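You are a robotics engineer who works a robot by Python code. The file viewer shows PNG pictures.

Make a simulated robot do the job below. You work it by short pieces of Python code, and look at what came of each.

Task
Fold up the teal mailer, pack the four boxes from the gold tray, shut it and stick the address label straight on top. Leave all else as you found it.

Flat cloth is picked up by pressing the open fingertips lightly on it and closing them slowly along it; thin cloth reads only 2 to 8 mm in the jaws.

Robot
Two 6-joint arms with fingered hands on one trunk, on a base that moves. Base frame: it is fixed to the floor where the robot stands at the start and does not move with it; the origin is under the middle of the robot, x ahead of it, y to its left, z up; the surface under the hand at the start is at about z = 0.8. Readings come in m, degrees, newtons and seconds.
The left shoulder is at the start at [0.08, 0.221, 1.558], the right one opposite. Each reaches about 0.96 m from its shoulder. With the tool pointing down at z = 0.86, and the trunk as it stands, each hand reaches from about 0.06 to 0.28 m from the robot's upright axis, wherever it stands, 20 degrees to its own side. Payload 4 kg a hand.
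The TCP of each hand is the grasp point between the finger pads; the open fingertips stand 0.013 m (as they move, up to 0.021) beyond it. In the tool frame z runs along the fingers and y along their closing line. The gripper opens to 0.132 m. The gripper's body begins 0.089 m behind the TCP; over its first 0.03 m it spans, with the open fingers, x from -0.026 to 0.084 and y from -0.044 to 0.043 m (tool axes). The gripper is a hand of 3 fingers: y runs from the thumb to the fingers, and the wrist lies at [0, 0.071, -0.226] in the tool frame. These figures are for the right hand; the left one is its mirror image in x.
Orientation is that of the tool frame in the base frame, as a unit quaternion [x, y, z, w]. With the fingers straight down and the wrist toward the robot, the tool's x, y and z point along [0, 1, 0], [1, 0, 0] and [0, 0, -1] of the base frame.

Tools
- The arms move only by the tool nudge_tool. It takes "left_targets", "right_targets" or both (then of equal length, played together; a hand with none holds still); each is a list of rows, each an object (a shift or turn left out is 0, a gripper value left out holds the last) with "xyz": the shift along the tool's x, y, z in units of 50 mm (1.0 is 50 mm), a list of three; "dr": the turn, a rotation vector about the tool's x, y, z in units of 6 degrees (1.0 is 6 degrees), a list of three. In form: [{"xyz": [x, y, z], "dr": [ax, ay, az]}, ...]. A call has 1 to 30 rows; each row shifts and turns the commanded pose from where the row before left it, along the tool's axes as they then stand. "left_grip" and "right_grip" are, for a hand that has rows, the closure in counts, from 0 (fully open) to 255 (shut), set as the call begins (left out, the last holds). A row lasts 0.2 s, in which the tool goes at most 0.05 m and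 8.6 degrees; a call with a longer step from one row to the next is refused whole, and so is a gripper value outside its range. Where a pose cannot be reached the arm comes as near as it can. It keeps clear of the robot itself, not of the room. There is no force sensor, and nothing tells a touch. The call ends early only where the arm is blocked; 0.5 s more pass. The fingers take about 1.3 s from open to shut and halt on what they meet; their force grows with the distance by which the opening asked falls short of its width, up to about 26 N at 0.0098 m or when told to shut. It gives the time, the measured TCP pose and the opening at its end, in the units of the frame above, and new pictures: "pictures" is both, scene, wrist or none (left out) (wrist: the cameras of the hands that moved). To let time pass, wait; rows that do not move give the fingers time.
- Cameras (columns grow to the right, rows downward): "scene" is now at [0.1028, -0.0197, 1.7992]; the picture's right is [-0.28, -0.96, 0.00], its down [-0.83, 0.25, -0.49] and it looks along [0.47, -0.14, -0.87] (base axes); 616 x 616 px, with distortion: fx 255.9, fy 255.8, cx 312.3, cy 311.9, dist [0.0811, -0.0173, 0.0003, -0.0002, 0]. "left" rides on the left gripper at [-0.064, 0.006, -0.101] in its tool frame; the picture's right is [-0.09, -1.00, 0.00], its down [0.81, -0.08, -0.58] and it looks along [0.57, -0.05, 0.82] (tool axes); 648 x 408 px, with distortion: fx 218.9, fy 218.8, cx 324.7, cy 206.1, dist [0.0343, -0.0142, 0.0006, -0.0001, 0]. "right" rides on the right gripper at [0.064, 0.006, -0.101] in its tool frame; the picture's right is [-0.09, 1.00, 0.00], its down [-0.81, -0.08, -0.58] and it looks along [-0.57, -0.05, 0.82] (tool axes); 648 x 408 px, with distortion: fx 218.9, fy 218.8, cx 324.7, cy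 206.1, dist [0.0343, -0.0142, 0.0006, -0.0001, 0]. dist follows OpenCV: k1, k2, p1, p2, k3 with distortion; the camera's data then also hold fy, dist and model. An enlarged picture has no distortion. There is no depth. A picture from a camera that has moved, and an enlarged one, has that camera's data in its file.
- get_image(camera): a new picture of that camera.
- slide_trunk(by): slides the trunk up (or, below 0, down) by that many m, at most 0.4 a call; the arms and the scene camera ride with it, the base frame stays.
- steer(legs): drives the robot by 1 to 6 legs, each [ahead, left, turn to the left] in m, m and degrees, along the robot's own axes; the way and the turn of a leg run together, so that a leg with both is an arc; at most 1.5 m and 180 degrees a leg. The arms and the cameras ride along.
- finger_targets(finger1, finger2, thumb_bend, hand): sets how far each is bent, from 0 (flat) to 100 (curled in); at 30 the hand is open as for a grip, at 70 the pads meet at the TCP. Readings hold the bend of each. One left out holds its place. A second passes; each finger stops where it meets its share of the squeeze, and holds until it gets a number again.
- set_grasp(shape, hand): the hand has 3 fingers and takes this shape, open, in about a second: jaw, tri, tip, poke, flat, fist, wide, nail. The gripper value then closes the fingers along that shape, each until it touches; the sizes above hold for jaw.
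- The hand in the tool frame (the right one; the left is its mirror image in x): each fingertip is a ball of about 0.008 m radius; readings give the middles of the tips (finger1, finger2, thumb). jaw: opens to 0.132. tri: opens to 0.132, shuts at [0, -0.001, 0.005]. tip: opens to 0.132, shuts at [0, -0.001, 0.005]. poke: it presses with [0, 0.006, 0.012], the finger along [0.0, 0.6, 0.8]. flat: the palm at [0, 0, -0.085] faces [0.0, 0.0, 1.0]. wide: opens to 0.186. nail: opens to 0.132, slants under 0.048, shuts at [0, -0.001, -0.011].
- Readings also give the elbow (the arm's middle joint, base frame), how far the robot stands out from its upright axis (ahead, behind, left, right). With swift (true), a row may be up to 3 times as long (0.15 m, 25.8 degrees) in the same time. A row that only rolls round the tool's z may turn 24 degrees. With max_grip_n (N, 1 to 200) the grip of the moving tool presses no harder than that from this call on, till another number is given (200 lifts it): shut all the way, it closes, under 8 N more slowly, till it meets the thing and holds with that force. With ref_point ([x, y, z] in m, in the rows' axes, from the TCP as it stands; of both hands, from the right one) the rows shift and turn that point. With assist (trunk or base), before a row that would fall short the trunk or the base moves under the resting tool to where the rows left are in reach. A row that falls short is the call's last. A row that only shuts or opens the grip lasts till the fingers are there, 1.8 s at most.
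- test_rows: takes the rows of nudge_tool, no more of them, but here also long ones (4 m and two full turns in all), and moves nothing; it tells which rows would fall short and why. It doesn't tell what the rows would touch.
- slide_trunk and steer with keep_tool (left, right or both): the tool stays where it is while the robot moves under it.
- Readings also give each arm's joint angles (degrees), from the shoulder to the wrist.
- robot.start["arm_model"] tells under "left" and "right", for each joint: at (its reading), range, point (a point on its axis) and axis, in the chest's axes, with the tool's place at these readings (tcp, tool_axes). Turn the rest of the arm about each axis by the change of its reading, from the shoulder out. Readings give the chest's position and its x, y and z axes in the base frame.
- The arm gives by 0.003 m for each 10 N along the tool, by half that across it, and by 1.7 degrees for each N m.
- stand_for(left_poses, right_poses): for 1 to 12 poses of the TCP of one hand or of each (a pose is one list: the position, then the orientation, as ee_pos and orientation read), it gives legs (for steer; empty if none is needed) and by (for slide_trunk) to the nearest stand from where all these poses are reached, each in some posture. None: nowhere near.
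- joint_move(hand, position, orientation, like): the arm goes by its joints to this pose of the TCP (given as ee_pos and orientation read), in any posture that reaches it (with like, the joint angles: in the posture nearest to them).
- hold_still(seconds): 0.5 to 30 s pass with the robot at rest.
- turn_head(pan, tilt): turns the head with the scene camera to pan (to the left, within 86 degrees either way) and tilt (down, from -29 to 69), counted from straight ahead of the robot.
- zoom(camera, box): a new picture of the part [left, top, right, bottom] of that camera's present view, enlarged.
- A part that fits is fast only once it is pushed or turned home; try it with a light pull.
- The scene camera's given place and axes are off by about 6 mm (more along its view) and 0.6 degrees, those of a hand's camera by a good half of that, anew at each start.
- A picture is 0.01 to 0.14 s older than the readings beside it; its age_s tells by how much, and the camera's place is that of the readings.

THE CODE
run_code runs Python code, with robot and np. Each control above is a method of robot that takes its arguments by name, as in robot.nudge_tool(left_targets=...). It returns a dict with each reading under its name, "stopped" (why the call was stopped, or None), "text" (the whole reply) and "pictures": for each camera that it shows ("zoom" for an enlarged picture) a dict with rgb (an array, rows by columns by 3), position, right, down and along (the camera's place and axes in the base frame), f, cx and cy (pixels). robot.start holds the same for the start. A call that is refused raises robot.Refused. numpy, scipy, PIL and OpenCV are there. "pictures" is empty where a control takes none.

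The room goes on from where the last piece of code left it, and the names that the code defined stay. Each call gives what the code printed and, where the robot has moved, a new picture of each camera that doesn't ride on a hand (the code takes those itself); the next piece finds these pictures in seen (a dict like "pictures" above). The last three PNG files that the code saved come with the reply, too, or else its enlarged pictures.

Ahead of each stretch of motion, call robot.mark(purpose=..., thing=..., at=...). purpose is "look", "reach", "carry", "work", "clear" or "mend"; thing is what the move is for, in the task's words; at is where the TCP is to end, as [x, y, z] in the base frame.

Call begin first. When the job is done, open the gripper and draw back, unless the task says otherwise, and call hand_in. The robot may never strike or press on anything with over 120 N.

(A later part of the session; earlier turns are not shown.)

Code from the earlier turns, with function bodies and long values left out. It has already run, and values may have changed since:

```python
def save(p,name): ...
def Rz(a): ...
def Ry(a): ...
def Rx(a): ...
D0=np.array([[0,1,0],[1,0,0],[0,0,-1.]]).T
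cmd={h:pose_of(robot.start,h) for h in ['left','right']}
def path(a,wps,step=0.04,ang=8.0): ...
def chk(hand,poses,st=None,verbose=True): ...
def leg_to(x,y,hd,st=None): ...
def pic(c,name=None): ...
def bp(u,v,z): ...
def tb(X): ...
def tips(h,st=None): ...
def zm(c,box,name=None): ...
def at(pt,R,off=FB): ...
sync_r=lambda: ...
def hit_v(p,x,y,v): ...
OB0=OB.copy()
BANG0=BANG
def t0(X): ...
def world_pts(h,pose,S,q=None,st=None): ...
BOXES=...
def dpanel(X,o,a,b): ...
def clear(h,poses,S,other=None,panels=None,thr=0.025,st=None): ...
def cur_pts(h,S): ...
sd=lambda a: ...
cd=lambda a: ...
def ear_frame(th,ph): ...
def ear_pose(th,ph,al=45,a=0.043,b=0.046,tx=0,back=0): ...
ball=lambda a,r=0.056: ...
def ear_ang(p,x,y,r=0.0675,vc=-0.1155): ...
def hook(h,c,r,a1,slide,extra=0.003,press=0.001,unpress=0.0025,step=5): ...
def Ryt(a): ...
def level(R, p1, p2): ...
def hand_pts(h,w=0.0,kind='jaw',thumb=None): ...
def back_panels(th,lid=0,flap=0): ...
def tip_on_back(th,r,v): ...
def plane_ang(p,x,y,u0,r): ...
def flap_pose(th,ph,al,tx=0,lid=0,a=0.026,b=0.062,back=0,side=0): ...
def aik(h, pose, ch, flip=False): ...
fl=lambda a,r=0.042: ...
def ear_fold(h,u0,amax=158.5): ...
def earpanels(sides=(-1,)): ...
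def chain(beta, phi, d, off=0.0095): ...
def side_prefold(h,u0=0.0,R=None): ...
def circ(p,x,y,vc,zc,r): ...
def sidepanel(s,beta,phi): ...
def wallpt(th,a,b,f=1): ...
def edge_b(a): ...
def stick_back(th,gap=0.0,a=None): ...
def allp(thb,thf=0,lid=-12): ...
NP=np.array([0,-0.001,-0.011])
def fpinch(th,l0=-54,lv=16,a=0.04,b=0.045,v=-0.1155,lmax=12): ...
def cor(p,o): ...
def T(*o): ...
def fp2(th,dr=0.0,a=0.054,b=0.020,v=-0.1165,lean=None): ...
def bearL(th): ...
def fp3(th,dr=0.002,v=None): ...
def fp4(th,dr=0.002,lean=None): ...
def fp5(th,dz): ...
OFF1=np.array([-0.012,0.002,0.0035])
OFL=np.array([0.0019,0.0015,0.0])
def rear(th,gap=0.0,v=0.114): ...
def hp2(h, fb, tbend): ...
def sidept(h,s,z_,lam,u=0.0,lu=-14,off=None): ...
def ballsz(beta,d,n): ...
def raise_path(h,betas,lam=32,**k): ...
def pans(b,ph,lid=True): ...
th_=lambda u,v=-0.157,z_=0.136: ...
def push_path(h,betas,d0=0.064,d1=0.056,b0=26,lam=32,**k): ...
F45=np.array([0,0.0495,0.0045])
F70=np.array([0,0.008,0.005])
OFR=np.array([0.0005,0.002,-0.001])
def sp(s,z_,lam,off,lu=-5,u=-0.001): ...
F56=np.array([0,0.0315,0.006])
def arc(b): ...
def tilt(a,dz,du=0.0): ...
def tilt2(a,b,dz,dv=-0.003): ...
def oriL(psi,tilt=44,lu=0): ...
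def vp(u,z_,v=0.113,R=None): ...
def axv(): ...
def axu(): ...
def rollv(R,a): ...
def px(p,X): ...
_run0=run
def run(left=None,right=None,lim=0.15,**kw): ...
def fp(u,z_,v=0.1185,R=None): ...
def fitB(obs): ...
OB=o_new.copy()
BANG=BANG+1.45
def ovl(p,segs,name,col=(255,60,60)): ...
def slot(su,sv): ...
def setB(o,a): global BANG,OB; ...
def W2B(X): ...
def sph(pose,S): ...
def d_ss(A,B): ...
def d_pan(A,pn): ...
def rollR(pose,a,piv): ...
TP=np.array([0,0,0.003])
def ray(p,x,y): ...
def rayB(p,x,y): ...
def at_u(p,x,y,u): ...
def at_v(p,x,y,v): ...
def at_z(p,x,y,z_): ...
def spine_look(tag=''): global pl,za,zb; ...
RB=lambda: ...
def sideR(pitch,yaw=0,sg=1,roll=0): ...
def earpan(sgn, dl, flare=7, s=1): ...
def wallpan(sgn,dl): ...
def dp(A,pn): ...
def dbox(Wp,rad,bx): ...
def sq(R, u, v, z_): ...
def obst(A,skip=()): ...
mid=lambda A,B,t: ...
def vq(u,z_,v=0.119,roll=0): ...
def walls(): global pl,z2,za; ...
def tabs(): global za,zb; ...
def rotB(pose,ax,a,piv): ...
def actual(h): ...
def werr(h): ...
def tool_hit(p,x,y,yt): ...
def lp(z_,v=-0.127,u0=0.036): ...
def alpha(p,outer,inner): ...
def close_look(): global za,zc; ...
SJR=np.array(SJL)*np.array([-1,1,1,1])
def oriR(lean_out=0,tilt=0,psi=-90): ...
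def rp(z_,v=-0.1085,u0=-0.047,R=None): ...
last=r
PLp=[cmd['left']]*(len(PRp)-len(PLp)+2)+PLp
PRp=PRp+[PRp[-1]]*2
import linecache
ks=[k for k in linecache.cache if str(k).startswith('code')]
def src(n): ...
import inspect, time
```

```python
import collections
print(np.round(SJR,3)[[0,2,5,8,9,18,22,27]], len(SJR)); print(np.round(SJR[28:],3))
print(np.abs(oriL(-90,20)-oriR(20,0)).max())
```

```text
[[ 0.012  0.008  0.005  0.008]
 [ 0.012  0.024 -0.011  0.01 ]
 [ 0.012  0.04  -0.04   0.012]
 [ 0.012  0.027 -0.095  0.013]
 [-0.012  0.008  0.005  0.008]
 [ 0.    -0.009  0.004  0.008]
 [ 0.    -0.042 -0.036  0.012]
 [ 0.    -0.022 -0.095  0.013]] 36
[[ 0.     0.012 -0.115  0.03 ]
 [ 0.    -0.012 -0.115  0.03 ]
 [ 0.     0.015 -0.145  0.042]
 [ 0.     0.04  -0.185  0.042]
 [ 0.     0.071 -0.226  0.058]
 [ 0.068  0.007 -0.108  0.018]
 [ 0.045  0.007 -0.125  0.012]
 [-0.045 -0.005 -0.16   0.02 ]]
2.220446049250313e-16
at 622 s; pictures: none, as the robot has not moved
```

```python
Uu=np.array([1.,0,0]); Vv=np.array([0,1.,0]); Zv=np.array([0,0,1.])
def boxpan(beta=0,phi=0,ears=True,lid=-6):
    b=back_panels(85,lid,0)
    o={'fw':wallpan(-1,5),'bw':wallpan(1,5),'lid':b['lid'],'flapR':b['flapR'],'flapL':b['flapL'],
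       'rwo':(np.array([-0.0765,-0.1175,0]),0.153*Uu,0.0755*Zv),'rwi':(np.array([-0.0715,-0.111,0]),0.143*Uu,0.0755*Zv),
       'floor':(np.array([-0.0765,-0.1175,0.00125]),0.153*Uu,0.235*Vv)}
    if ears:
        for i,q in enumerate(earpan(1,5,17 if beta<70 else 0)): o['be%d'%i]=q
        for i,q in enumerate(earpan(-1,5,8 if beta<70 else 0)): o['fe%d'%i]=q
    o.update(sidepanel(1,beta,phi)); return o
def clr(h,poses,S,panels=None,other=None,thr=0.02,st=None,frames=None):
    e,Q=chk(h,poses,st=st); best={}
    for i,(p,q) in enumerate(zip(poses,Q)):
        X=world_pts(h,p,S[i] if isinstance(S,list) else S,q,st); Y=np.c_[t0(X[:,:3]),X[:,3]]
        D={k:np.linalg.norm(Y[:,:3]-np.clip(Y[:,:3],b[0],b[1]),axis=1)-Y[:,3] for k,b in BOXES.items()}
        D['easelR']=dpanel(Y,[-0.2,-0.417,0],[0.157,0,0.262],[0,-0.42,0]); D['easelL']=dpanel(Y,[0.17,0.29,0],[0.157,0,0.262],[0,0.42,0])
        if other is not None:
            Oo=other[min(i,len(other)-1)] if isinstance(other,list) else other
            D['other']=(np.linalg.norm(X[:,None,:3]-Oo[None,:,:3],axis=2)-X[:,None,3]-Oo[None,:,3]).min(1)
        if panels:
            o_,a_=(OB,BANG) if frames is None else frames[min(i,len(frames)-1)]
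            B=np.c_[(X[:,:3]-o_)@Rz(a_),X[:,3]]
            for k,pn in (panels(i) if callable(panels) else panels).items(): D[k]=dpanel(B,*pn)-0.00125
        for k,d in D.items():
            if k not in best or d.min()<best[k][0]: best[k]=(round(float(d.min()),4),i,int(d.argmin()))
    print('  clear:',{k:v for k,v in best.items() if v[0]<thr},'jstep',np.abs(np.diff(Q,axis=0)).max(0).round() if len(Q)>1 else '')
    return Q
def wpts(h,poses,S,st=None):
    e,Q=chk(h,poses,st=st,verbose=False); return [world_pts(h,p,S[i] if isinstance(S,list) else S,q,st) for i,(p,q) in enumerate(zip(poses,Q))]
def SJ(h,w):
    b=70-40*w/0.132; return hp2(h,b,b)
# final box frame
OBF=OB0+Rz(BANG0)@np.array([0.05,-0.055,0]); BANGF=BANG0
def atF(pt,R,off,o=None,a=None):
    o=OBF if o is None else o; a=BANGF if a is None else a
    return (o+Rz(a)@np.array(pt)-R@off,R)
def oriF(psi,tilt,lu=0): return Rz(BANGF)@Ry(lu)@Rz(psi)@D0@Rx(tilt)
F50=np.array([0,0.033,0.005])
hovL=atF((0.0,0.305,0.075),oriF(90,38),F50)
W=[lp(0.102,-0.120,0.040),lp(0.112,-0.07,0.036),cor(at((0.01,0.01,0.118),oriL(112,45),TP),OFL),cor(at((-0.008,0.11,0.122),oriL(97,42),TP),OFL),cor(at((-0.008,0.18,0.118),oriL(86,40),TP),OFL),hovL]
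PL=path(cmd['left'],W[:1],step=0.012)+path(W[0],W[1:],step=0.04)
RV=oriL(-90,0)
Wr=[at((-0.045,-0.112,0.104),oriL(-90,7),TP),at((-0.022,-0.114,0.092),RV,TP),at((-0.022,-0.114,0.058),RV,TP)]
print(len(PL))
PR=[cmd['right']]*3+path(cmd['right'],Wr[:2],step=0.012)+path(Wr[1],Wr[2:],step=0.012)
print(len(PR))
SR=[SJ('right',min(0.04,0.02*i)) for i in range(30)]; SL=[SJ('left',min(0.05,0.02*i)) for i in range(30)]
clr('left',PL,SL,boxpan(),other=wpts('right',PR,SR)); clr('right',PR,SR,boxpan());
```

```text
14
10
left n 14 worst 0.0000 min [ -22.   -4.   71.   74. -113.   86.] max [ 24.  20. 100.  82. -27. 106.] end [  24.   20.   71.   77. -113.   86.]
  clear: {'pink': (0.014, 12, 13), 'other': (0.0126, 0, 17), 'rwo': (0.0034, 1, 9), 'rwi': (0.0035, 1, 9), 'fe0': (0.0199, 8, 11)} jstep [ 6.  6. 10.  3. 11.  5.]
right n 10 worst 0.0000 min [  -7.   14.   84.   41. -109.   93.] max [  -3.   18.   93.   50. -102.   97.] end [  -7.   17.   84.   41. -102.   93.]
  clear: {'rwo': (0.0098, 1, 9), 'rwi': (0.0103, 0, 0)} jstep [1. 1. 2. 3. 1. 1.]
at 622 s; pictures: none, as the robot has not moved
```

```python
FR=[(OBF,BANGF)]
rho=0.0095
def tipA(a,r):   # ball centre under the straight panel at angle a
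    return 0.1175+r*cd(a)+rho*sd(a), 0.00125+r*sd(a)-rho*cd(a)
def tipP(phi,d):  # ball on the inner wall, outer wall upright
    hv,hz=0.1165-0.007*sd(phi/2),0.0757+0.007*cd(phi/2)
    return hv-d*sd(phi)+rho*cd(phi), hz+d*cd(phi)+rho*sd(phi)
for psi,lam0,lam1 in ((90,38,42),(90,32,38),(80,35,40),(100,35,40)):
    P=[atF((0.0,0.29,0.0125),oriF(psi,lam0),F50),atF((0.0,0.252,0.0125),oriF(psi,lam0),F50)]; st_=[(5,0),(5,0)]
    for a in np.linspace(12,90,8): P.append(atF((0,*tipA(a,0.134)),oriF(psi,np.interp(a,[12,90],[lam0,lam1])),F50)); st_.append((a,0))
    for ph in np.linspace(15,95,6): P.append(atF((0,*tipP(ph,0.052)),oriF(psi,lam1),F50)); st_.append((90,ph))
    print(psi,lam0,lam1)
    PRf=atF((-0.025,-0.03,0.0105),oriF(-90,18),TP)
    Q=clr('left',P,SJ('left',0.05),lambda i:boxpan(*st_[i]),other=wpts('right',[PRf],SJR),frames=FR)
    print(Q[:,4].round())
clr('right',[PRf],SJR,boxpan(),frames=FR);
P=[atF((-0.03,0.06,0.09),oriF(-90,35),TP),atF((-0.03,0.06,0.045),oriF(-90,40),TP),atF((-0.03,0.100,0.025),oriF(-90,45),TP)]
clr('right',P,SJR,lambda i:boxpan(90,(90,130,180)[i]),frames=FR);
```

```text
90 38 42
left n 16 worst 0.0000 min [  -4.   13.   59.   73. -109.   74.] max [ 22.  21.  89.  83. -86. 101.] end [ -4.  13.  80.  82. -86.  94.]
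  clear: {'bench': (0.0043, 0, 0), 'grille': (0.0083, 0, 2), 'lid': (0.0178, 15, 33), 'flapL': (0.017, 15, 33), 'inner+1': (-0.0088, 1, 0)} jstep [4. 3. 6. 2. 4. 5.]
[-109. -105. -105. -106. -106. -105. -103. -101.  -99.  -96.  -94.  -92.  -90.  -88.  -87.  -86.]
90 32 38
left n 16 worst 0.0000 min [  -5.   13.   65.   69. -107.   77.] max [ 20.  19.  91.  79. -86. 103.] end [ -5.  13.  82.  78. -86.  96.]
  clear: {'bench': (0.0044, 1, 0), 'grille': (0.0101, 0, 2), 'lid': (0.0177, 15, 33), 'flapL': (0.0177, 15, 33), 'inner+1': (-0.0088, 1, 0)} jstep [4. 2. 5. 2. 4. 4.]
[-107. -103. -103. -105. -105. -104. -103. -101.  -98.  -96.  -94.  -92.  -90.  -88.  -87.  -86.]
80 35 40
left n 16 worst 0.0000 min [  -5.   18.   54.   68. -115.   70.] max [ 20.  25.  83.  82. -95.  99.] end [ -5.  18.  74.  80. -95.  91.]
  clear: {'bench': (0.0044, 1, 0), 'grille': (0.0077, 0, 11), 'lid': (0.0093, 15, 33), 'flapL': (0.0105, 15, 33), 'inner+1': (-0.009, 1, 0)} jstep [4. 2. 6. 3. 3. 5.]
[-115. -112. -112. -113. -113. -113. -111. -110. -107. -104. -103. -101.  -99.  -98.  -96.  -95.]
100 35 40
left n 16 worst 0.0000 min [  -5.    8.   69.   74. -100.   81.] max [ 22.  15.  96.  79. -76. 105.] end [ -5.   8.  88.  78. -76.  99.]
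  clear: {'bench': (0.0044, 1, 0), 'grille': (0.0077, 0, 2), 'inner+1': (-0.009, 1, 9)} jstep [4. 2. 5. 1. 4. 4.]
[-100.  -96.  -96.  -97.  -97.  -96.  -94.  -92.  -89.  -86.  -84.  -82.  -80.  -78.  -77.  -76.]
right n 1 worst 0.0000 min [  0.   9.  81.  58. -90.  90.] max [  0.   9.  81.  58. -90.  90.] end [  0.   9.  81.  58. -90.  90.]
  clear: {'bench': (-0.0019, 0, 0), 'rwi': (0.0136, 0, 16), 'floor': (-0.0044, 0, 0)} jstep 
right n 3 worst 0.0000 min [ -7.   8.  66.  75. -87.  78.] max [ -3.  11.  87.  87. -82.  97.] end [ -7.  11.  66.  87. -82.  78.]
  clear: {'bench': (0.0084, 2, 2), 'rwo': (0.0022, 2, 32), 'rwi': (0.002, 2, 32), 'floor': (0.0059, 2, 2), 'fe0': (-0.0013, 2, 18), 'fe1': (-0.0013, 2, 18), 'fe2': (-0.0013, 2, 18), 'outer+1': (0.0012, 2, 18), 'inner+1': (-0.0068, 2, 18)} jstep [ 4.  2. 12.  6.  4. 11.]
at 622 s; pictures: none, as the robot has not moved
```

```python
hovL=atF((0.003,0.295,0.095),oriF(95,35),F50)
W=[lp(0.104,-0.119,0.040),lp(0.114,-0.07,0.036),cor(at((0.01,0.01,0.120),oriL(112,44),TP),OFL),cor(at((-0.006,0.11,0.124),oriL(98,40),TP),OFL),cor(at((-0.002,0.17,0.124),oriL(88,37),TP),OFL),hovL]
PL=path(cmd['left'],W[:1],step=0.014)+path(W[0],W[1:],step=0.042)
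Wr=[cor(p,OFR) for p in [at((-0.043,-0.113,0.106),oriL(-90,6),TP),at((-0.022,-0.114,0.094),RV,TP),at((-0.022,-0.114,0.058),RV,TP)]]
PR=[cmd['right']]*3+path(cmd['right'],Wr[:2],step=0.012)+path(Wr[1],Wr[2:],step=0.012)
print(len(PL),len(PR))
SR=[SJ('right',min(0.04,0.02*i)) for i in range(30)]; SL=[SJ('left',min(0.05,0.02*(i+1))) for i in range(30)]
clr('left',PL,SL,boxpan(),other=wpts('right',PR,SR)); clr('right',PR,SR,boxpan())
robot.mark(purpose='reach',thing='teal mailer (right wall, to shift it clear of the grille)',at=list(map(float,PR[-1][0])))
r=run(left=PL[:2],show=False)
r=run(left=PL[2:],right=PR[2:],left_grip=160,right_grip=180,lim=0.45)
print(tips('right')); pr=pic('right','r.png'); pl=pic('left','l.png'); z1=zm('scene',[215,250,385,420],'z1.png')
```

```text
14 10
left n 14 worst 0.0000 min [ -22.   -4.   80.   73. -108.   93.] max [ 22.  16. 101.  79. -27. 107.] end [  22.   16.   80.   76. -108.   93.]
  clear: {'other': (0.0081, 1, 24), 'rwo': (-0.0009, 0, 9), 'rwi': (-0.0012, 1, 9)} jstep [ 6.  5.  7.  2. 11.  3.]
right n 10 worst 0.0000 min [  -7.   14.   83.   41. -109.   93.] max [  -3.   18.   93.   50. -102.   97.] end [  -7.   17.   83.   41. -102.   93.]
  clear: {'rwo': (0.0098, 1, 9), 'rwi': (0.0103, 0, 0)} jstep [1. 1. 2. 2. 1. 1.]
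left [0.7571 0.3229 0.9155] err [ 2.3  1.  -2.5] 0.5deg w 0.0494 bend [55.0, 55.0, 55.0] q [22.3, 16.2, 0.0, 81.1, 76.2, -108.6, 92.6]
right [0.6428 0.0279 0.8592] err [-2.5 -2.5 -0.8] 0.5deg w 0.0398 bend [58.0, 59.0, 58.0] q [-6.4, 16.3, 0.0, 84.9, 41.1, -102.8, 92.5]
t 625.8 stopped None
[[-0.0115 -0.142   0.0536]
 [-0.0354 -0.1417  0.0543]
 [-0.0247 -0.0853  0.0548]]
at 626 s; pictures: scene, r.png, l.png, z1.png
```

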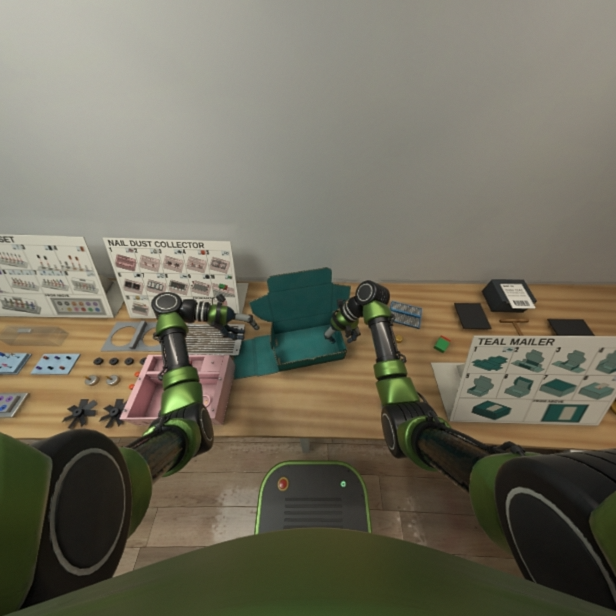

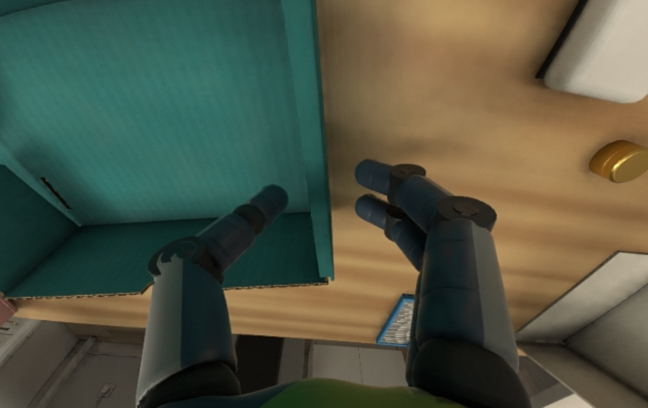

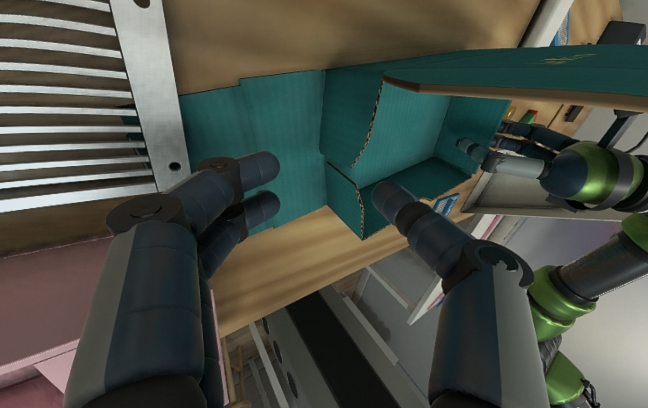

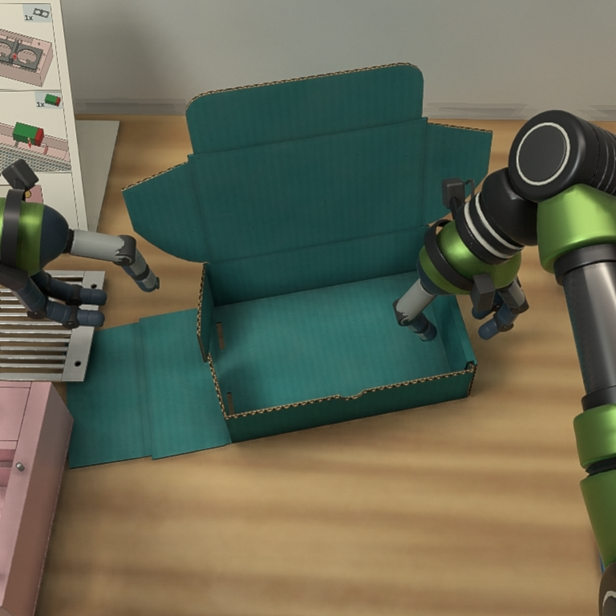

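```python
def boxsegs():
    S=[[(-0.0765,-0.1175,0.0),(-0.0765,0.1175,0.0)],[(0.075,-0.11,0.0025),(0.075,0.114,0.0025)],[(-0.0765,0.1175,0.0025),(-0.0765,0.192,0.0025),(-0.0715,0.192,0.0025),(-0.0715,0.269,0.0025),(0.0715,0.269,0.0025),(0.0715,0.192,0.0025),(0.0765,0.192,0.0025),(0.0765,0.1175,0.0025)],
       [(0.025,0.112,0.0025),(0.056,0.112,0.0025)],[(-0.025,0.112,0.0025),(-0.056,0.112,0.0025)],[(-0.0765,-0.1185,0.0765),(0.0765,-0.1185,0.0765)],[(-0.0715,-0.110,0.0765),(0.0715,-0.110,0.0765)],[(-0.0715,-0.110,0.0025),(0.0715,-0.110,0.0025)]]
    return S
ovl(z1,boxsegs(),'o1.png'); ovl(pr,boxsegs(),'o2.png'); ovl(pl,boxsegs(),'o3.png')
```

```text
at 626 s; pictures: o1.png, o2.png, o3.png
```

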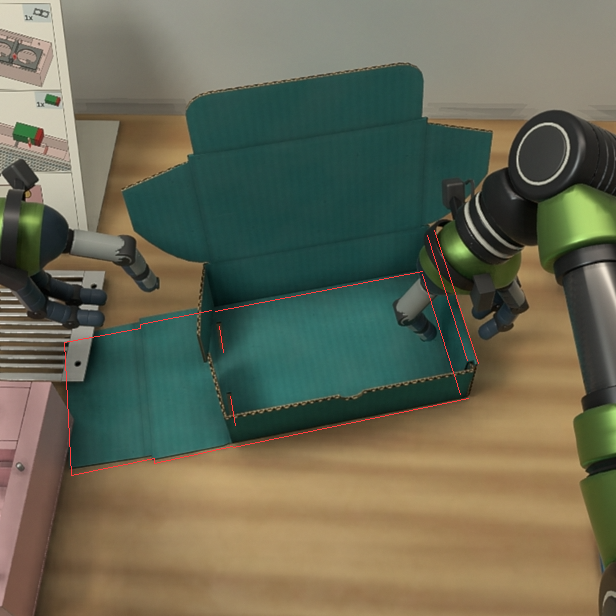

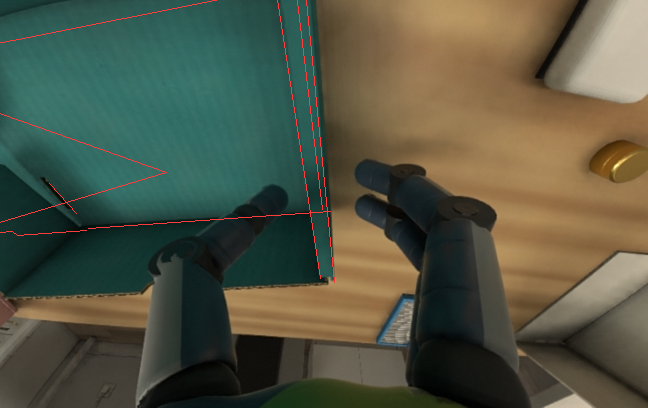

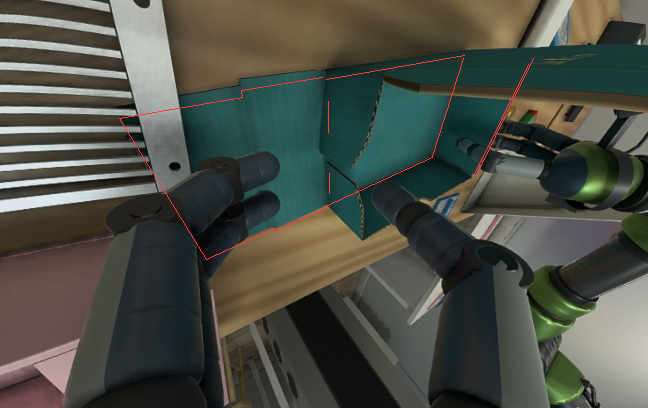

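```python
P0=cmd['right']
def carry(P,o0,a0,o1,a1):
    M=Rz(a1-a0); return (np.array(o1)+M@(P[0]-np.array(o0)),M@P[1])
a0=BANG-0.7
fr=[(OB-0.035*axv(),a0),(OBF,BANGF)]
W=[carry(P0,OB,a0,*f) for f in fr]
PR=path(P0,W[:1],step=0.012)+path(W[0],W[1:],step=0.012,ang=2.5)
chk('right',PR)
robot.mark(purpose='carry',thing='teal mailer (clear of the grille)',at=list(map(float,PR[-1][0])))
r=run(right=[P0],right_grip=255,max_grip_n=26)
print(last['right_fingertips'])
r=run(right=PR)
setB(OBF,BANGF)
print(tips('right')); pr=pic('right'); pl=pic('left'); z1=zm('scene',[230,250,400,420])
ovl(z1,boxsegs(),'o1.png'); ovl(pr,boxsegs(),'o2.png'); ovl(pl,boxsegs(),'o3.png')
```

```text
right n 8 worst 0.0000 min [  -5.   10.   82.   41. -104.   89.] max [   2.   18.   93.   41. -102.   96.] end [   2.   10.   93.   41. -102.   96.]
left [0.7575 0.3228 0.9152] err [ 2.7  0.9 -2.8] 0.5deg w 0.0494 bend [55.0, 55.0, 55.0] q [22.2, 16.2, 0.0, 81.2, 76.2, -108.5, 92.6]
right [0.6432 0.0278 0.8596] err [-2.1 -2.6 -0.4] 0.5deg w 0.0081 bend [70.0, 70.0, 67.0] q [-6.4, 16.3, 0.0, 85.1, 41.0, -102.8, 92.5]
t 628.7 stopped None
[[0.0123, 0.0083, 0.0048], [-0.0117, 0.008, 0.0058], [0.0007, -0.0119, 0.0025]]
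left [0.7574 0.3225 0.9155] err [ 2.6  0.6 -2.5] 0.5deg w 0.0494 bend [55.0, 55.0, 55.0] q [22.2, 16.3, 0.0, 81.1, 76.2, -108.5, 92.6]
right [ 0.5934 -0.0291  0.8603] err [-0.4 -2.5  0.3] 0.8deg w 0.0081 bend [70.0, 70.0, 66.0] q [2.5, 9.8, 0.0, 93.8, 41.2, -103.1, 96.3]
t 630.7 stopped None
[[-0.0079 -0.1225  0.0564]
 [-0.032  -0.1224  0.0562]
 [-0.0203 -0.102   0.0579]]
at 631 s; pictures: scene, o1.png, o2.png, o3.png
```

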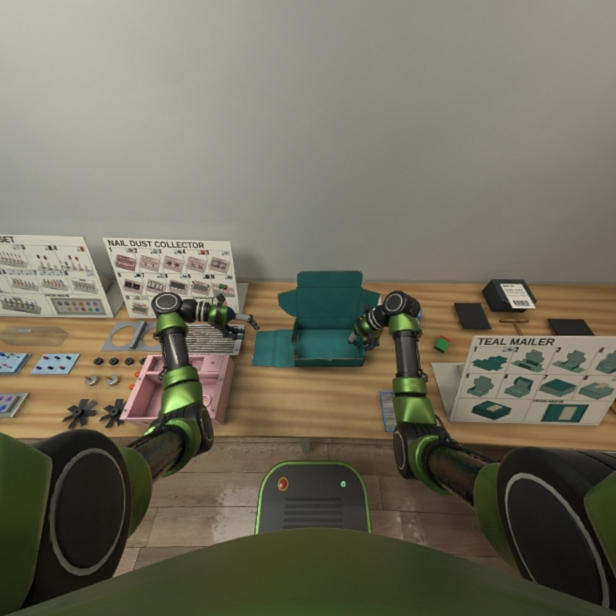

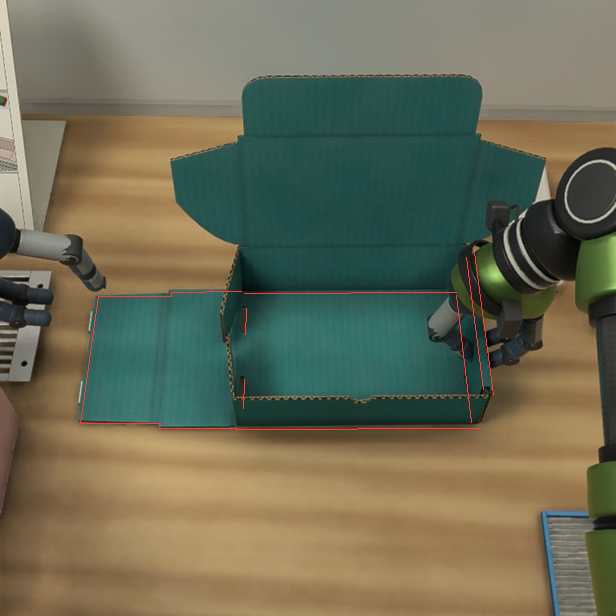

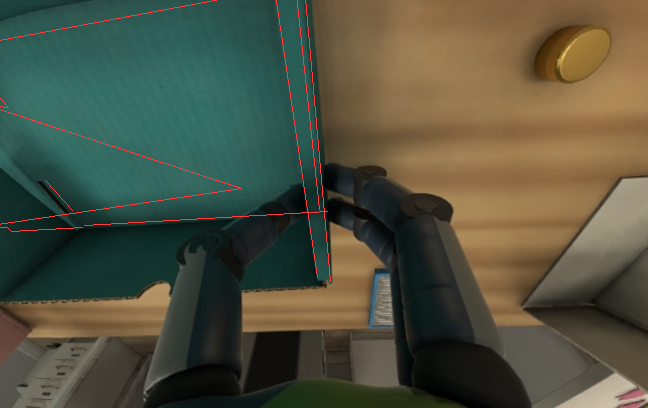

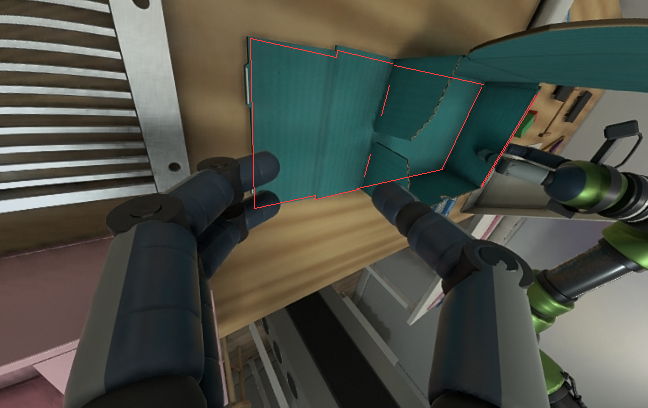

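```python
F75=np.array([0,0.0455,0.0055])
def lf(v,z_,lam,u=0.003,psi=95,F=None): return at((u,v,z_),oriL(psi,lam),F75 if F is None else F)
Pg=cmd['right']; piv=bp(0,-0.1175,0)
PR=[rotB(Pg,axu(),a,piv) for a in (1,2.2,3.5,4.8,5.6,6,6)]
PL=path(cmd['left'],[lf(0.297,0.05,35),lf(0.291,0.017,35)],step=0.016)
print(len(PL)); clr('left',PL,SJ('left',0.075),boxpan())
robot.mark(purpose='reach',thing='teal mailer left side panel (fingers under its edge)',at=list(map(float,PL[-1][0])))
r=run(left=PL,right=PR,left_grip=110)
print(tips('left'),werr('left')); pl=pic('left'); z1=zm('scene',[230,250,400,420])
ovl(z1,boxsegs(),'o1.png'); ovl(pl,boxsegs(),'o3.png')
```

```text
6
left n 6 worst 0.0000 min [  20.   16.   68.   73. -107.   81.] max [  22.   17.   79.   76. -103.   91.] end [  20.   17.   68.   73. -103.   81.]
  clear: {'bench': (0.0093, 5, 0), 'grille': (0.0171, 5, 2), 'inner+1': (0.0153, 5, 9)} jstep [0. 0. 2. 1. 1. 2.]
left [0.7544 0.3098 0.8458] err [ 3.8  1.2 -1.8] 0.4deg w 0.0748 bend [48.0, 47.0, 47.0] q [20.7, 16.6, 0.0, 68.9, 73.0, -103.9, 81.1]
right [ 0.5904 -0.0356  0.861 ] err [-1.1 -3.1  0.8] 0.7deg w 0.0081 bend [70.0, 71.0, 66.0] q [6.3, 10.0, 0.0, 92.2, 47.3, -104.1, 93.9]
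t 632.4 stopped None
[[ 0.0181  0.2956  0.0159]
 [-0.0056  0.2923  0.0157]
 [ 0.0128  0.2184  0.069 ]] (array([ 3.1,  2.4, -1.8]), array([ 0.35, -0.06, -0.13]))
at 632 s; pictures: scene, o1.png, o3.png
```

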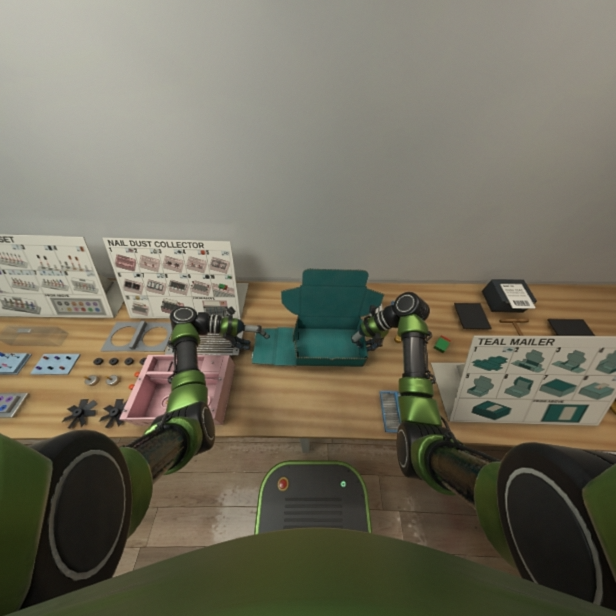

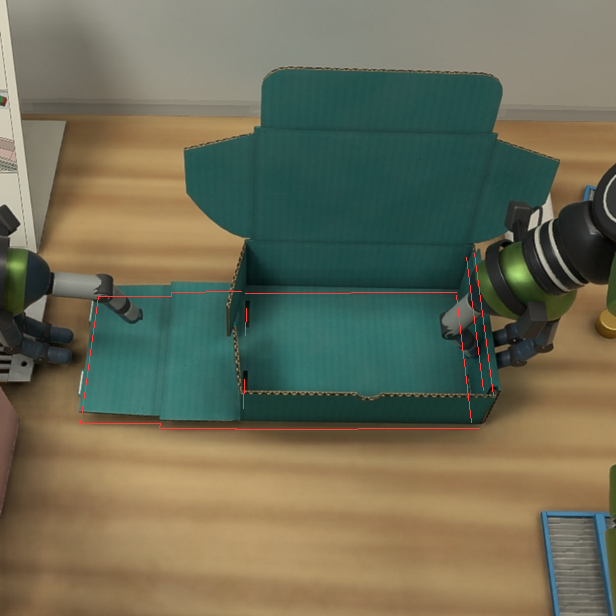

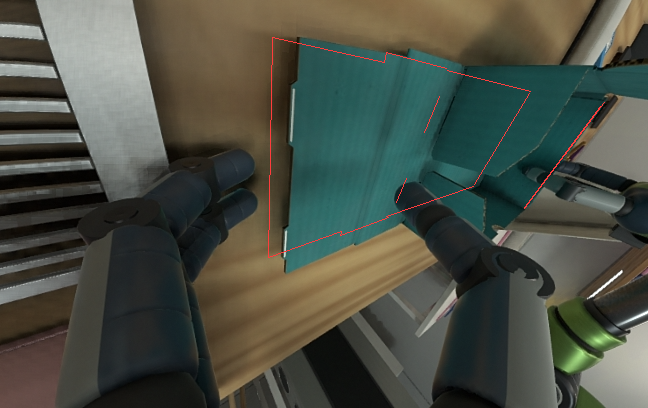

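```python
print(T((z1,98,286),(pl,299,37)), T((z1,79,411),(pl,285,272)))
print(T((z1,171,282),(pl,408,49)), T((z1,160,419),(pl,355,245)))
```

```text
(array([0.0725, 0.2661, 0.0221]), 0.0001) (array([-0.0677,  0.2663,  0.0249]), 0.0007)
(array([0.0796, 0.1912, 0.0177]), 0.0003) (array([-0.0748,  0.1895,  0.0215]), 0.0001)
at 632 s; pictures: none, as the robot has not moved
```

```python
PR=[rotB(Pg,axu(),a,piv) for a in (6.8,7.5)]
PL=[lf(0.286,0.0135,35,0.0),lf(0.278,0.0125,35,0.0),lf(0.268,0.0125,35,-0.001),lf(0.258,0.0128,35,-0.002),lf(0.249,0.0135,35,-0.002),lf(0.243,0.0145,35,-0.002)]
r=run(left=PL,right=PR)
print(tips('left'),werr('left')); pl=pic('left'); z1=zm('scene',[230,250,400,420])
ovl(z1,boxsegs(),'o1.png'); save(pl,'l.png')
```

```text
left [0.7317 0.2671 0.8421] err [ 2.9  1.5 -3. ] 0.5deg w 0.0751 bend [48.0, 47.0, 47.0] q [15.3, 13.2, 0.0, 73.1, 73.8, -99.0, 83.4]
right [ 0.5896 -0.0358  0.8602] err [-1.3 -1.8  0. ] 0.9deg w 0.0077 bend [70.0, 70.0, 66.0] q [7.3, 10.2, 0.0, 91.6, 49.0, -104.4, 93.4]
t 634.4 stopped None
[[ 0.0122  0.2476  0.0122]
 [-0.0121  0.2453  0.0122]
 [ 0.0069  0.1703  0.0652]] (array([ 2.2,  2.4, -3. ]), array([ 0.44,  0.04, -0.28]))
at 634 s; pictures: scene, o1.png, l.png
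```

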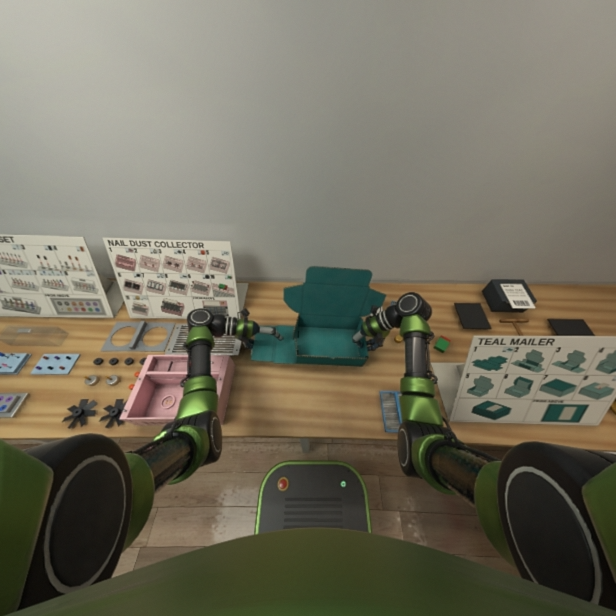

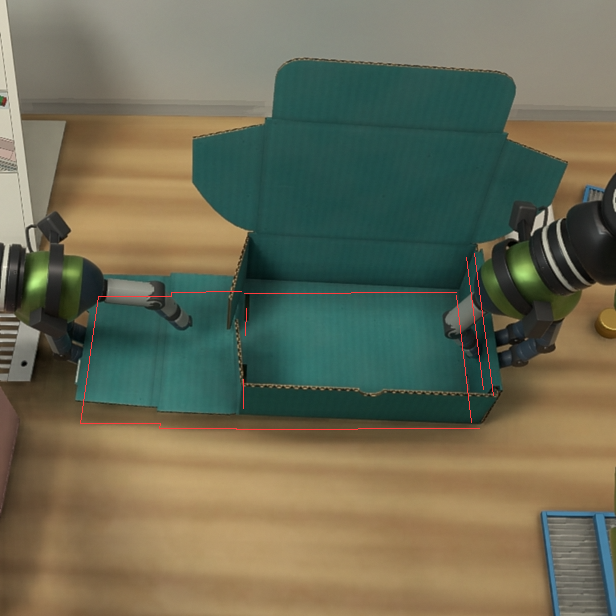

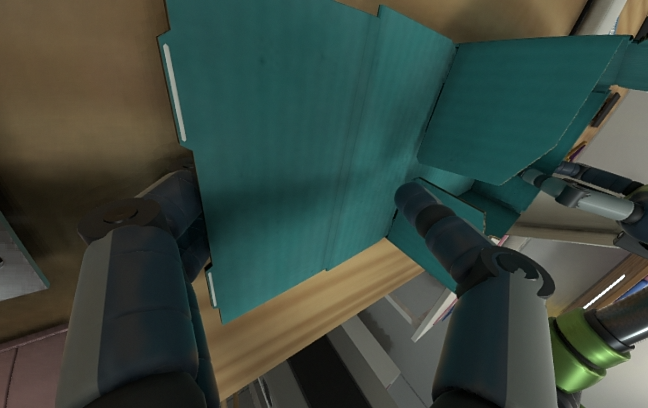

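```python
def rt(u,v,z_,lam,psi=-90,lu=0): return cor(at((u,v,z_),oriL(psi,lam,lu),TP),OFR)
W1=[rt(-0.022,-0.120,0.075,7),rt(-0.022,-0.116,0.102,9)]
W2=[rt(-0.023,-0.085,0.108,13),rt(-0.024,-0.045,0.088,17),rt(-0.025,-0.028,0.05,18),rt(-0.025,-0.028,0.024,18)]
P1=[cmd['right']]*2+path(cmd['right'],W1,step=0.016)
P2=path(W1[-1],W2,step=0.026)+path(W2[-1],[rt(-0.025,-0.028,0.0062,18)],step=0.005)
clr('right',P2,SJR,boxpan())
robot.mark(purpose='reach',thing='teal mailer floor (hold it down)',at=list(map(float,P2[-1][0])))
r=run(right=P1,right_grip=185,max_grip_n=200,show=False)
r=run(right=P2,right_grip=255)
print(tips('right'),werr('right')); print(tips('left'),werr('left')); pl=pic('left'); z1=zm('scene',[230,250,400,420])
ovl(z1,boxsegs(),'o1.png'); save(pl,'l.png')
```

```text
right n 11 worst 0.0000 min [  -0.    9.   80.   53. -106.   90.] max [  6.  11.  97.  58. -90. 102.] end [ -0.   9.  80.  58. -90.  90.]
  clear: {'bench': (-0.0072, 10, 0), 'rwo': (0.0183, 0, 0), 'rwi': (0.0163, 0, 0), 'floor': (-0.0088, 10, 0)} jstep [2. 1. 4. 2. 3. 4.]
left [0.7304 0.2669 0.8421] err [ 1.6  1.3 -3. ] 0.4deg w 0.076 bend [47.0, 47.0, 47.0] q [15.3, 13.3, 0.0, 72.8, 73.8, -98.9, 83.3]
right [0.619  0.05   0.8135] err [-0.8 -4.7  5.4] 0.4deg w 0.0 bend [73.0, 73.0, 73.0] q [0.2, 8.5, 0.0, 82.1, 58.3, -90.8, 90.0]
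t 639.5 stopped None
[[-0.0122 -0.031   0.0105]
 [-0.036  -0.0322  0.0101]
 [-0.0242 -0.0311  0.0127]] (array([ 0.9, -4.7,  5.4]), array([ 0.28, -0.16,  0.18]))
[[ 0.0111  0.2469  0.0122]
 [-0.0126  0.2443  0.0109]
 [ 0.0057  0.1697  0.0653]] (array([ 1. ,  1.8, -3. ]), array([ 0.35, -0.09, -0.24]))
at 640 s; pictures: scene, o1.png, l.png
```

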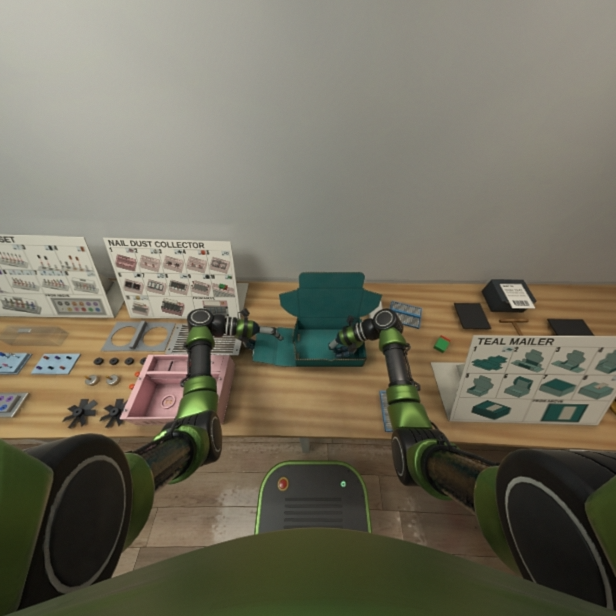

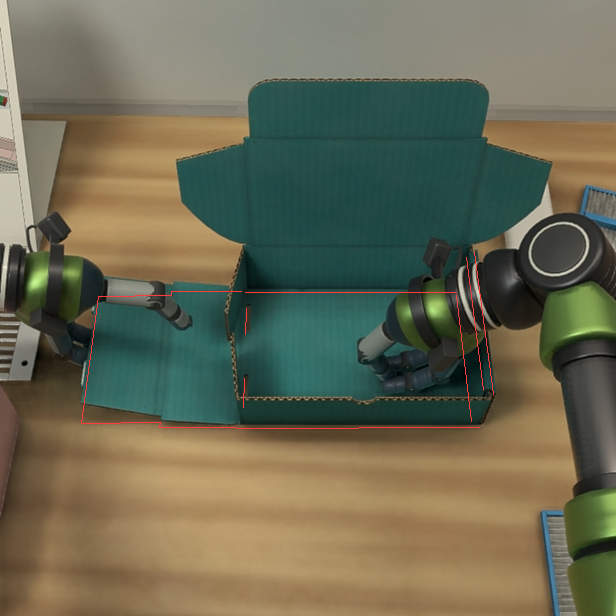

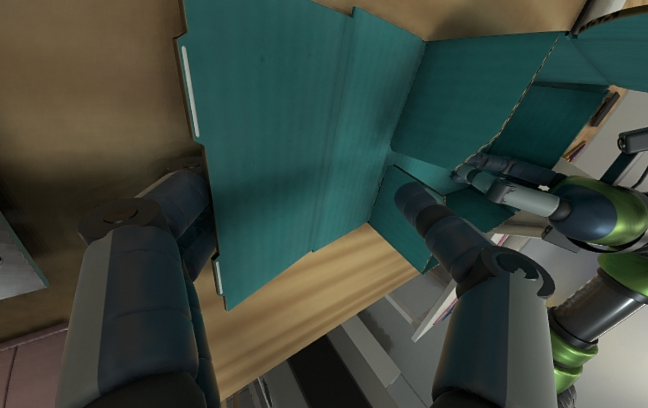

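```python
o,a,res=fitB([(pl,426,41,0.0765,0.1175,0.0025),(pl,368,222,-0.0765,0.1175,0.0025)]); print(tb(np.r_[o,0.8]),a-BANG,res)
o,a,res=fitB([(z1,238,426,-0.0775,0.1175,0.0),(z1,484,423,-0.0775,-0.1185,0.0),(z1,246,290,0.075,0.114,0.0025)]); print(tb(np.r_[o,0.8]),a-BANG,res)
setB(OB-0.003*axv()+0.001*axu(),BANG)
def lfa(v,z_,lam,u=-0.001,psi=94): return lf(v-0.002,z_+0.002,lam,u,psi)
PL=[lfa(0.2465,0.020,35)]+[lfa(*tipA(a,np.interp(a,[15,60],[0.130,0.126])),np.interp(a,[15,90],[35,40])) for a in (18,25,33,41,49,57,65,73)]
robot.mark(purpose='work',thing='teal mailer left side wall (fold up)',at=list(map(float,PL[-1][0])))
r=run(left=PL,lim=0.2)
print(tips('right'),werr('right')); print(tips('left'),werr('left')); pl=pic('left'); z1=zm('scene',[250,270,380,400]); pr=pic('right','r.png')
ovl(z1,boxsegs(),'o1.png'); save(pl,'l.png')
```

```text
[ 0.0061 -0.0043  0.    ] 0.5197251966057372 [[ 0.6 -0.2]
 [-0.6  0.2]]
[ 0.0048 -0.0017  0.    ] 0.6006218865234842 [[ 0.7  1.5]
 [-0.7 -1.7]
 [ 0.   0.1]]
left [0.7023 0.1881 0.9517] err [ 1.9 -0.  -2.1] 0.5deg w 0.0751 bend [47.0, 47.0, 47.0] q [6.1, 11.1, 0.0, 91.7, 79.2, -94.5, 101.8]
right [0.6192 0.0502 0.8133] err [-0.6 -4.5  5.2] 0.4deg w 0.0 bend [73.0, 73.0, 73.0] q [0.2, 8.6, 0.0, 82.0, 58.3, -90.8, 90.1]
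t 641.9 stopped None
[[-0.0131 -0.0277  0.0102]
 [-0.0373 -0.0297  0.0107]
 [-0.0251 -0.0279  0.0125]] (array([ 1. , -4.5,  5.2]), array([ 0.27, -0.06,  0.31]))
[[ 0.0128  0.1641  0.1196]
 [-0.0112  0.1616  0.1192]
 [ 0.006   0.0906  0.1775]] (array([ 1.8,  0.6, -2.1]), array([ 0.45, -0.28,  0.04]))
at 642 s; pictures: scene, r.png, o1.png, l.png
```

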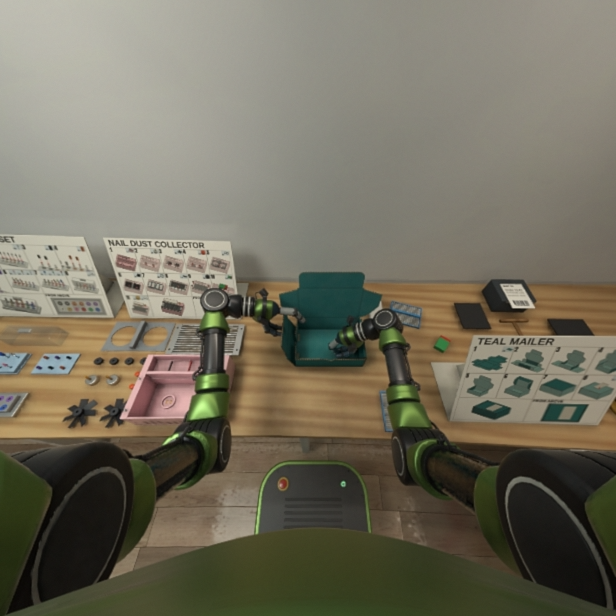

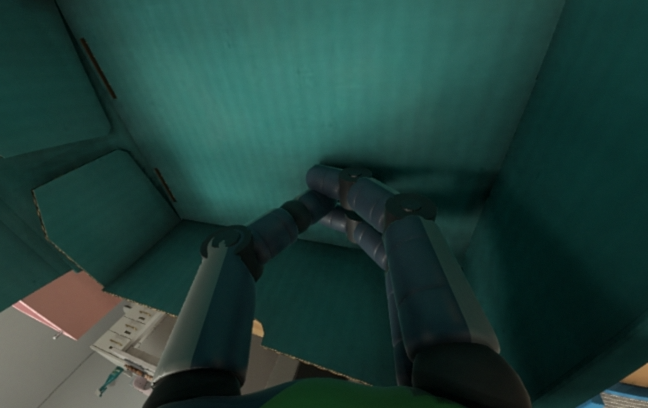

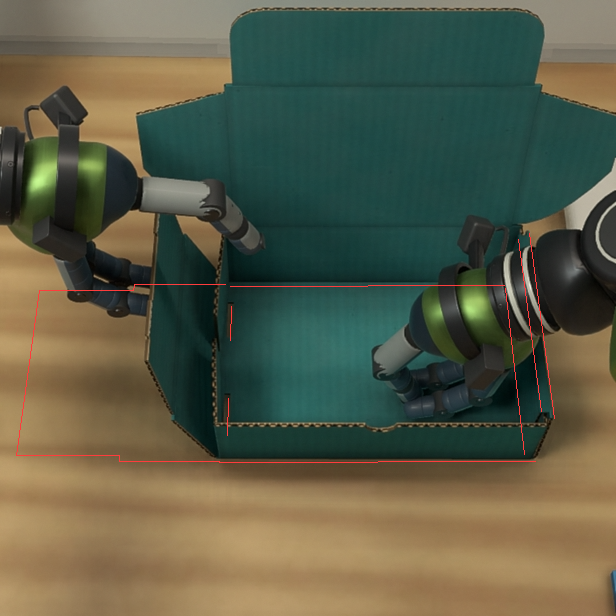

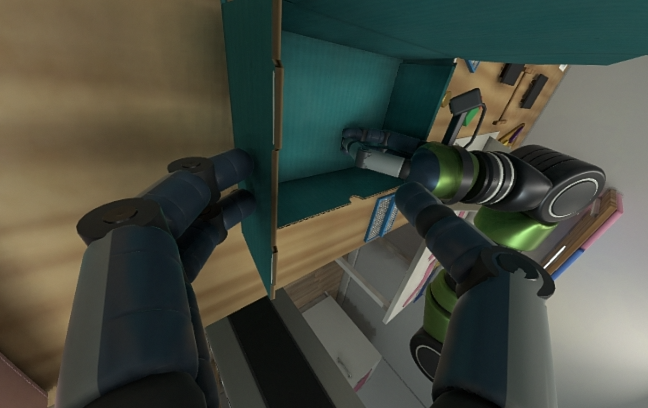

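```python
setB(OB+0.004*axu(),BANG+0.5)
SL75=SJ('left',0.075)
PLend=lfa(*tipP(90,0.045),40,u=0.002,psi=97)
OLp=wpts('left',[PLend],SL75)
clr('left',[PLend],SL75,boxpan(90,90),other=wpts('right',[cmd['right']],SJR))
for psi,lam,u in ((-90,35,-0.04),(-100,35,-0.04),(-100,42,-0.04),(-110,40,-0.04),(-110,40,-0.035),(-105,42,-0.038)):
    W=[rt(-0.028,-0.022,0.04,20),rt(-0.034,0.005,0.095,lam-8,(psi-90)/2),rt(u,0.03,0.104,lam,psi),rt(u,0.052,0.098,lam,psi),rt(u,0.053,0.087,lam,psi)]
    P=path(cmd['right'],W,step=0.02); print(psi,lam,u)
    clr('right',P,SJR,boxpan(90,90),other=OLp)
```

```text
left n 1 worst 0.0000 min [ -6.  11.  87.  78. -78. 100.] max [ -6.  11.  87.  78. -78. 100.] end [ -6.  11.  87.  78. -78. 100.]
  clear: {'inner+1': (0.003, 0, 0)} jstep 
-90 35 -0.04
right n 11 worst 0.0000 min [ -4.   7.  82.  59. -94.  91.] max [  0.   9.  92.  75. -88. 100.] end [ -4.   8.  87.  75. -88.  96.]
  clear: {'bench': (0.0096, 0, 0), 'other': (-0.0015, 10, 33), 'floor': (0.0071, 0, 0), 'inner+1': (-0.0089, 10, 0)} jstep [1. 1. 2. 4. 2. 2.]
-100 35 -0.04
right n 11 worst 0.0000 min [ -5.   2.  82.  59. -93.  91.] max [  0.   9.  97.  73. -78. 102.] end [ -5.   3.  94.  73. -78. 100.]
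  clear: {'bench': (0.0096, 0, 0), 'other': (0.0012, 10, 33), 'fw': (0.0167, 10, 13), 'floor': (0.0071, 0, 0), 'inner+1': (-0.0089, 10, 0)} jstep [2. 2. 3. 3. 4. 2.]
-100 42 -0.04
right n 11 worst 0.0000 min [ -2.   2.  82.  59. -93.  91.] max [  2.   9.  93.  81. -79.  98.] end [ -2.   2.  90.  81. -79.  94.]
  clear: {'bench': (0.0096, 0, 0), 'other': (0.0063, 10, 33), 'fw': (0.0134, 10, 14), 'floor': (0.0071, 0, 0), 'inner+1': (-0.0096, 10, 10)} jstep [2. 2. 2. 4. 4. 2.]
-110 40 -0.04
right n 11 worst 0.0000 min [ -5.  -3.  82.  59. -93.  91.] max [  1.   9. 100.  77. -67. 101.] end [ -5.  -3.  97.  77. -67.  99.]
  clear: {'bench': (0.0096, 0, 0), 'other': (0.0115, 10, 19), 'fw': (0.0087, 10, 14), 'floor': (0.0071, 0, 0), 'inner+1': (-0.0098, 10, 10)} jstep [2. 3. 3. 3. 7. 2.]
-110 40 -0.035
right n 11 worst 0.0000 min [ -5.  -2.  82.  59. -93.  91.] max [  1.   9.  99.  77. -67. 101.] end [ -5.  -2.  96.  77. -67.  99.]
  clear: {'bench': (0.0096, 0, 0), 'other': (0.0068, 10, 18), 'fw': (0.0117, 10, 14), 'floor': (0.0071, 0, 0), 'inner+1': (-0.0098, 10, 10)} jstep [2. 3. 3. 3. 7. 2.]
-105 42 -0.038
right n 11 worst 0.0000 min [ -3.  -0.  82.  59. -93.  91.] max [  2.   9.  96.  81. -73.  99.] end [ -3.  -0.  93.  81. -73.  95.]
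  clear: {'bench': (0.0096, 0, 0), 'other': (0.0088, 9, 0), 'fw': (0.0113, 10, 14), 'floor': (0.0071, 0, 0), 'inner+1': (-0.0096, 10, 10)} jstep [2. 3. 2. 4. 5. 2.]
at 642 s; pictures: none, as the robot has not moved
```

```python
PL=[lfa(*tipA(81,0.124),39,0.0,94),lfa(*tipA(89,0.121),40,0.0,94)]+[lfa(*tipP(ph,d),40,0.002,94) for ph,d in ((15,0.038),(30,0.034),(45,0.033),(60,0.033),(74,0.033),(87,0.033))]
print([np.round(tipP(ph,0.033),4) for ph in (45,87)])
robot.mark(purpose='work',thing='teal mailer left inner wall (fold over the ridge)',at=list(map(float,PL[-1][0])))
r=run(left=PL,lim=0.2)
print(tips('right'),werr('right')); print(tips('left'),werr('left')); pl=pic('left'); z1=zm('scene',[260,280,370,390]); pr=pic('right','r.png')
ovl(z1,boxsegs(),'o1.png'); save(pl,'l.png')
```

```text
[array([0.0972, 0.1122]), array([0.0792, 0.092 ])]
left [0.6781 0.1086 0.9266] err [ 1.5  0.8 -0.9] 0.5deg w 0.0743 bend [47.0, 48.0, 47.0] q [-4.1, 11.4, 0.0, 86.6, 78.3, -83.1, 99.3]
right [0.6192 0.0502 0.8133] err [-0.6 -4.5  5.2] 0.4deg w 0.0 bend [73.0, 73.0, 73.0] q [0.2, 8.6, 0.0, 82.0, 58.4, -90.8, 90.0]
t 644.0 stopped None
[[-0.0173 -0.0275  0.0102]
 [-0.0416 -0.0293  0.0107]
 [-0.0293 -0.0276  0.0125]] (array([ 1. , -4.5,  5.2]), array([ 0.27, -0.06,  0.31]))
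[[ 0.0152  0.0805  0.0938]
 [-0.0085  0.077   0.0948]
 [ 0.0081  0.0082  0.1532]] (array([ 1.1,  1.2, -0.9]), array([ 0.45, -0.11, -0.21]))
at 644 s; pictures: scene, r.png, o1.png, l.png
```

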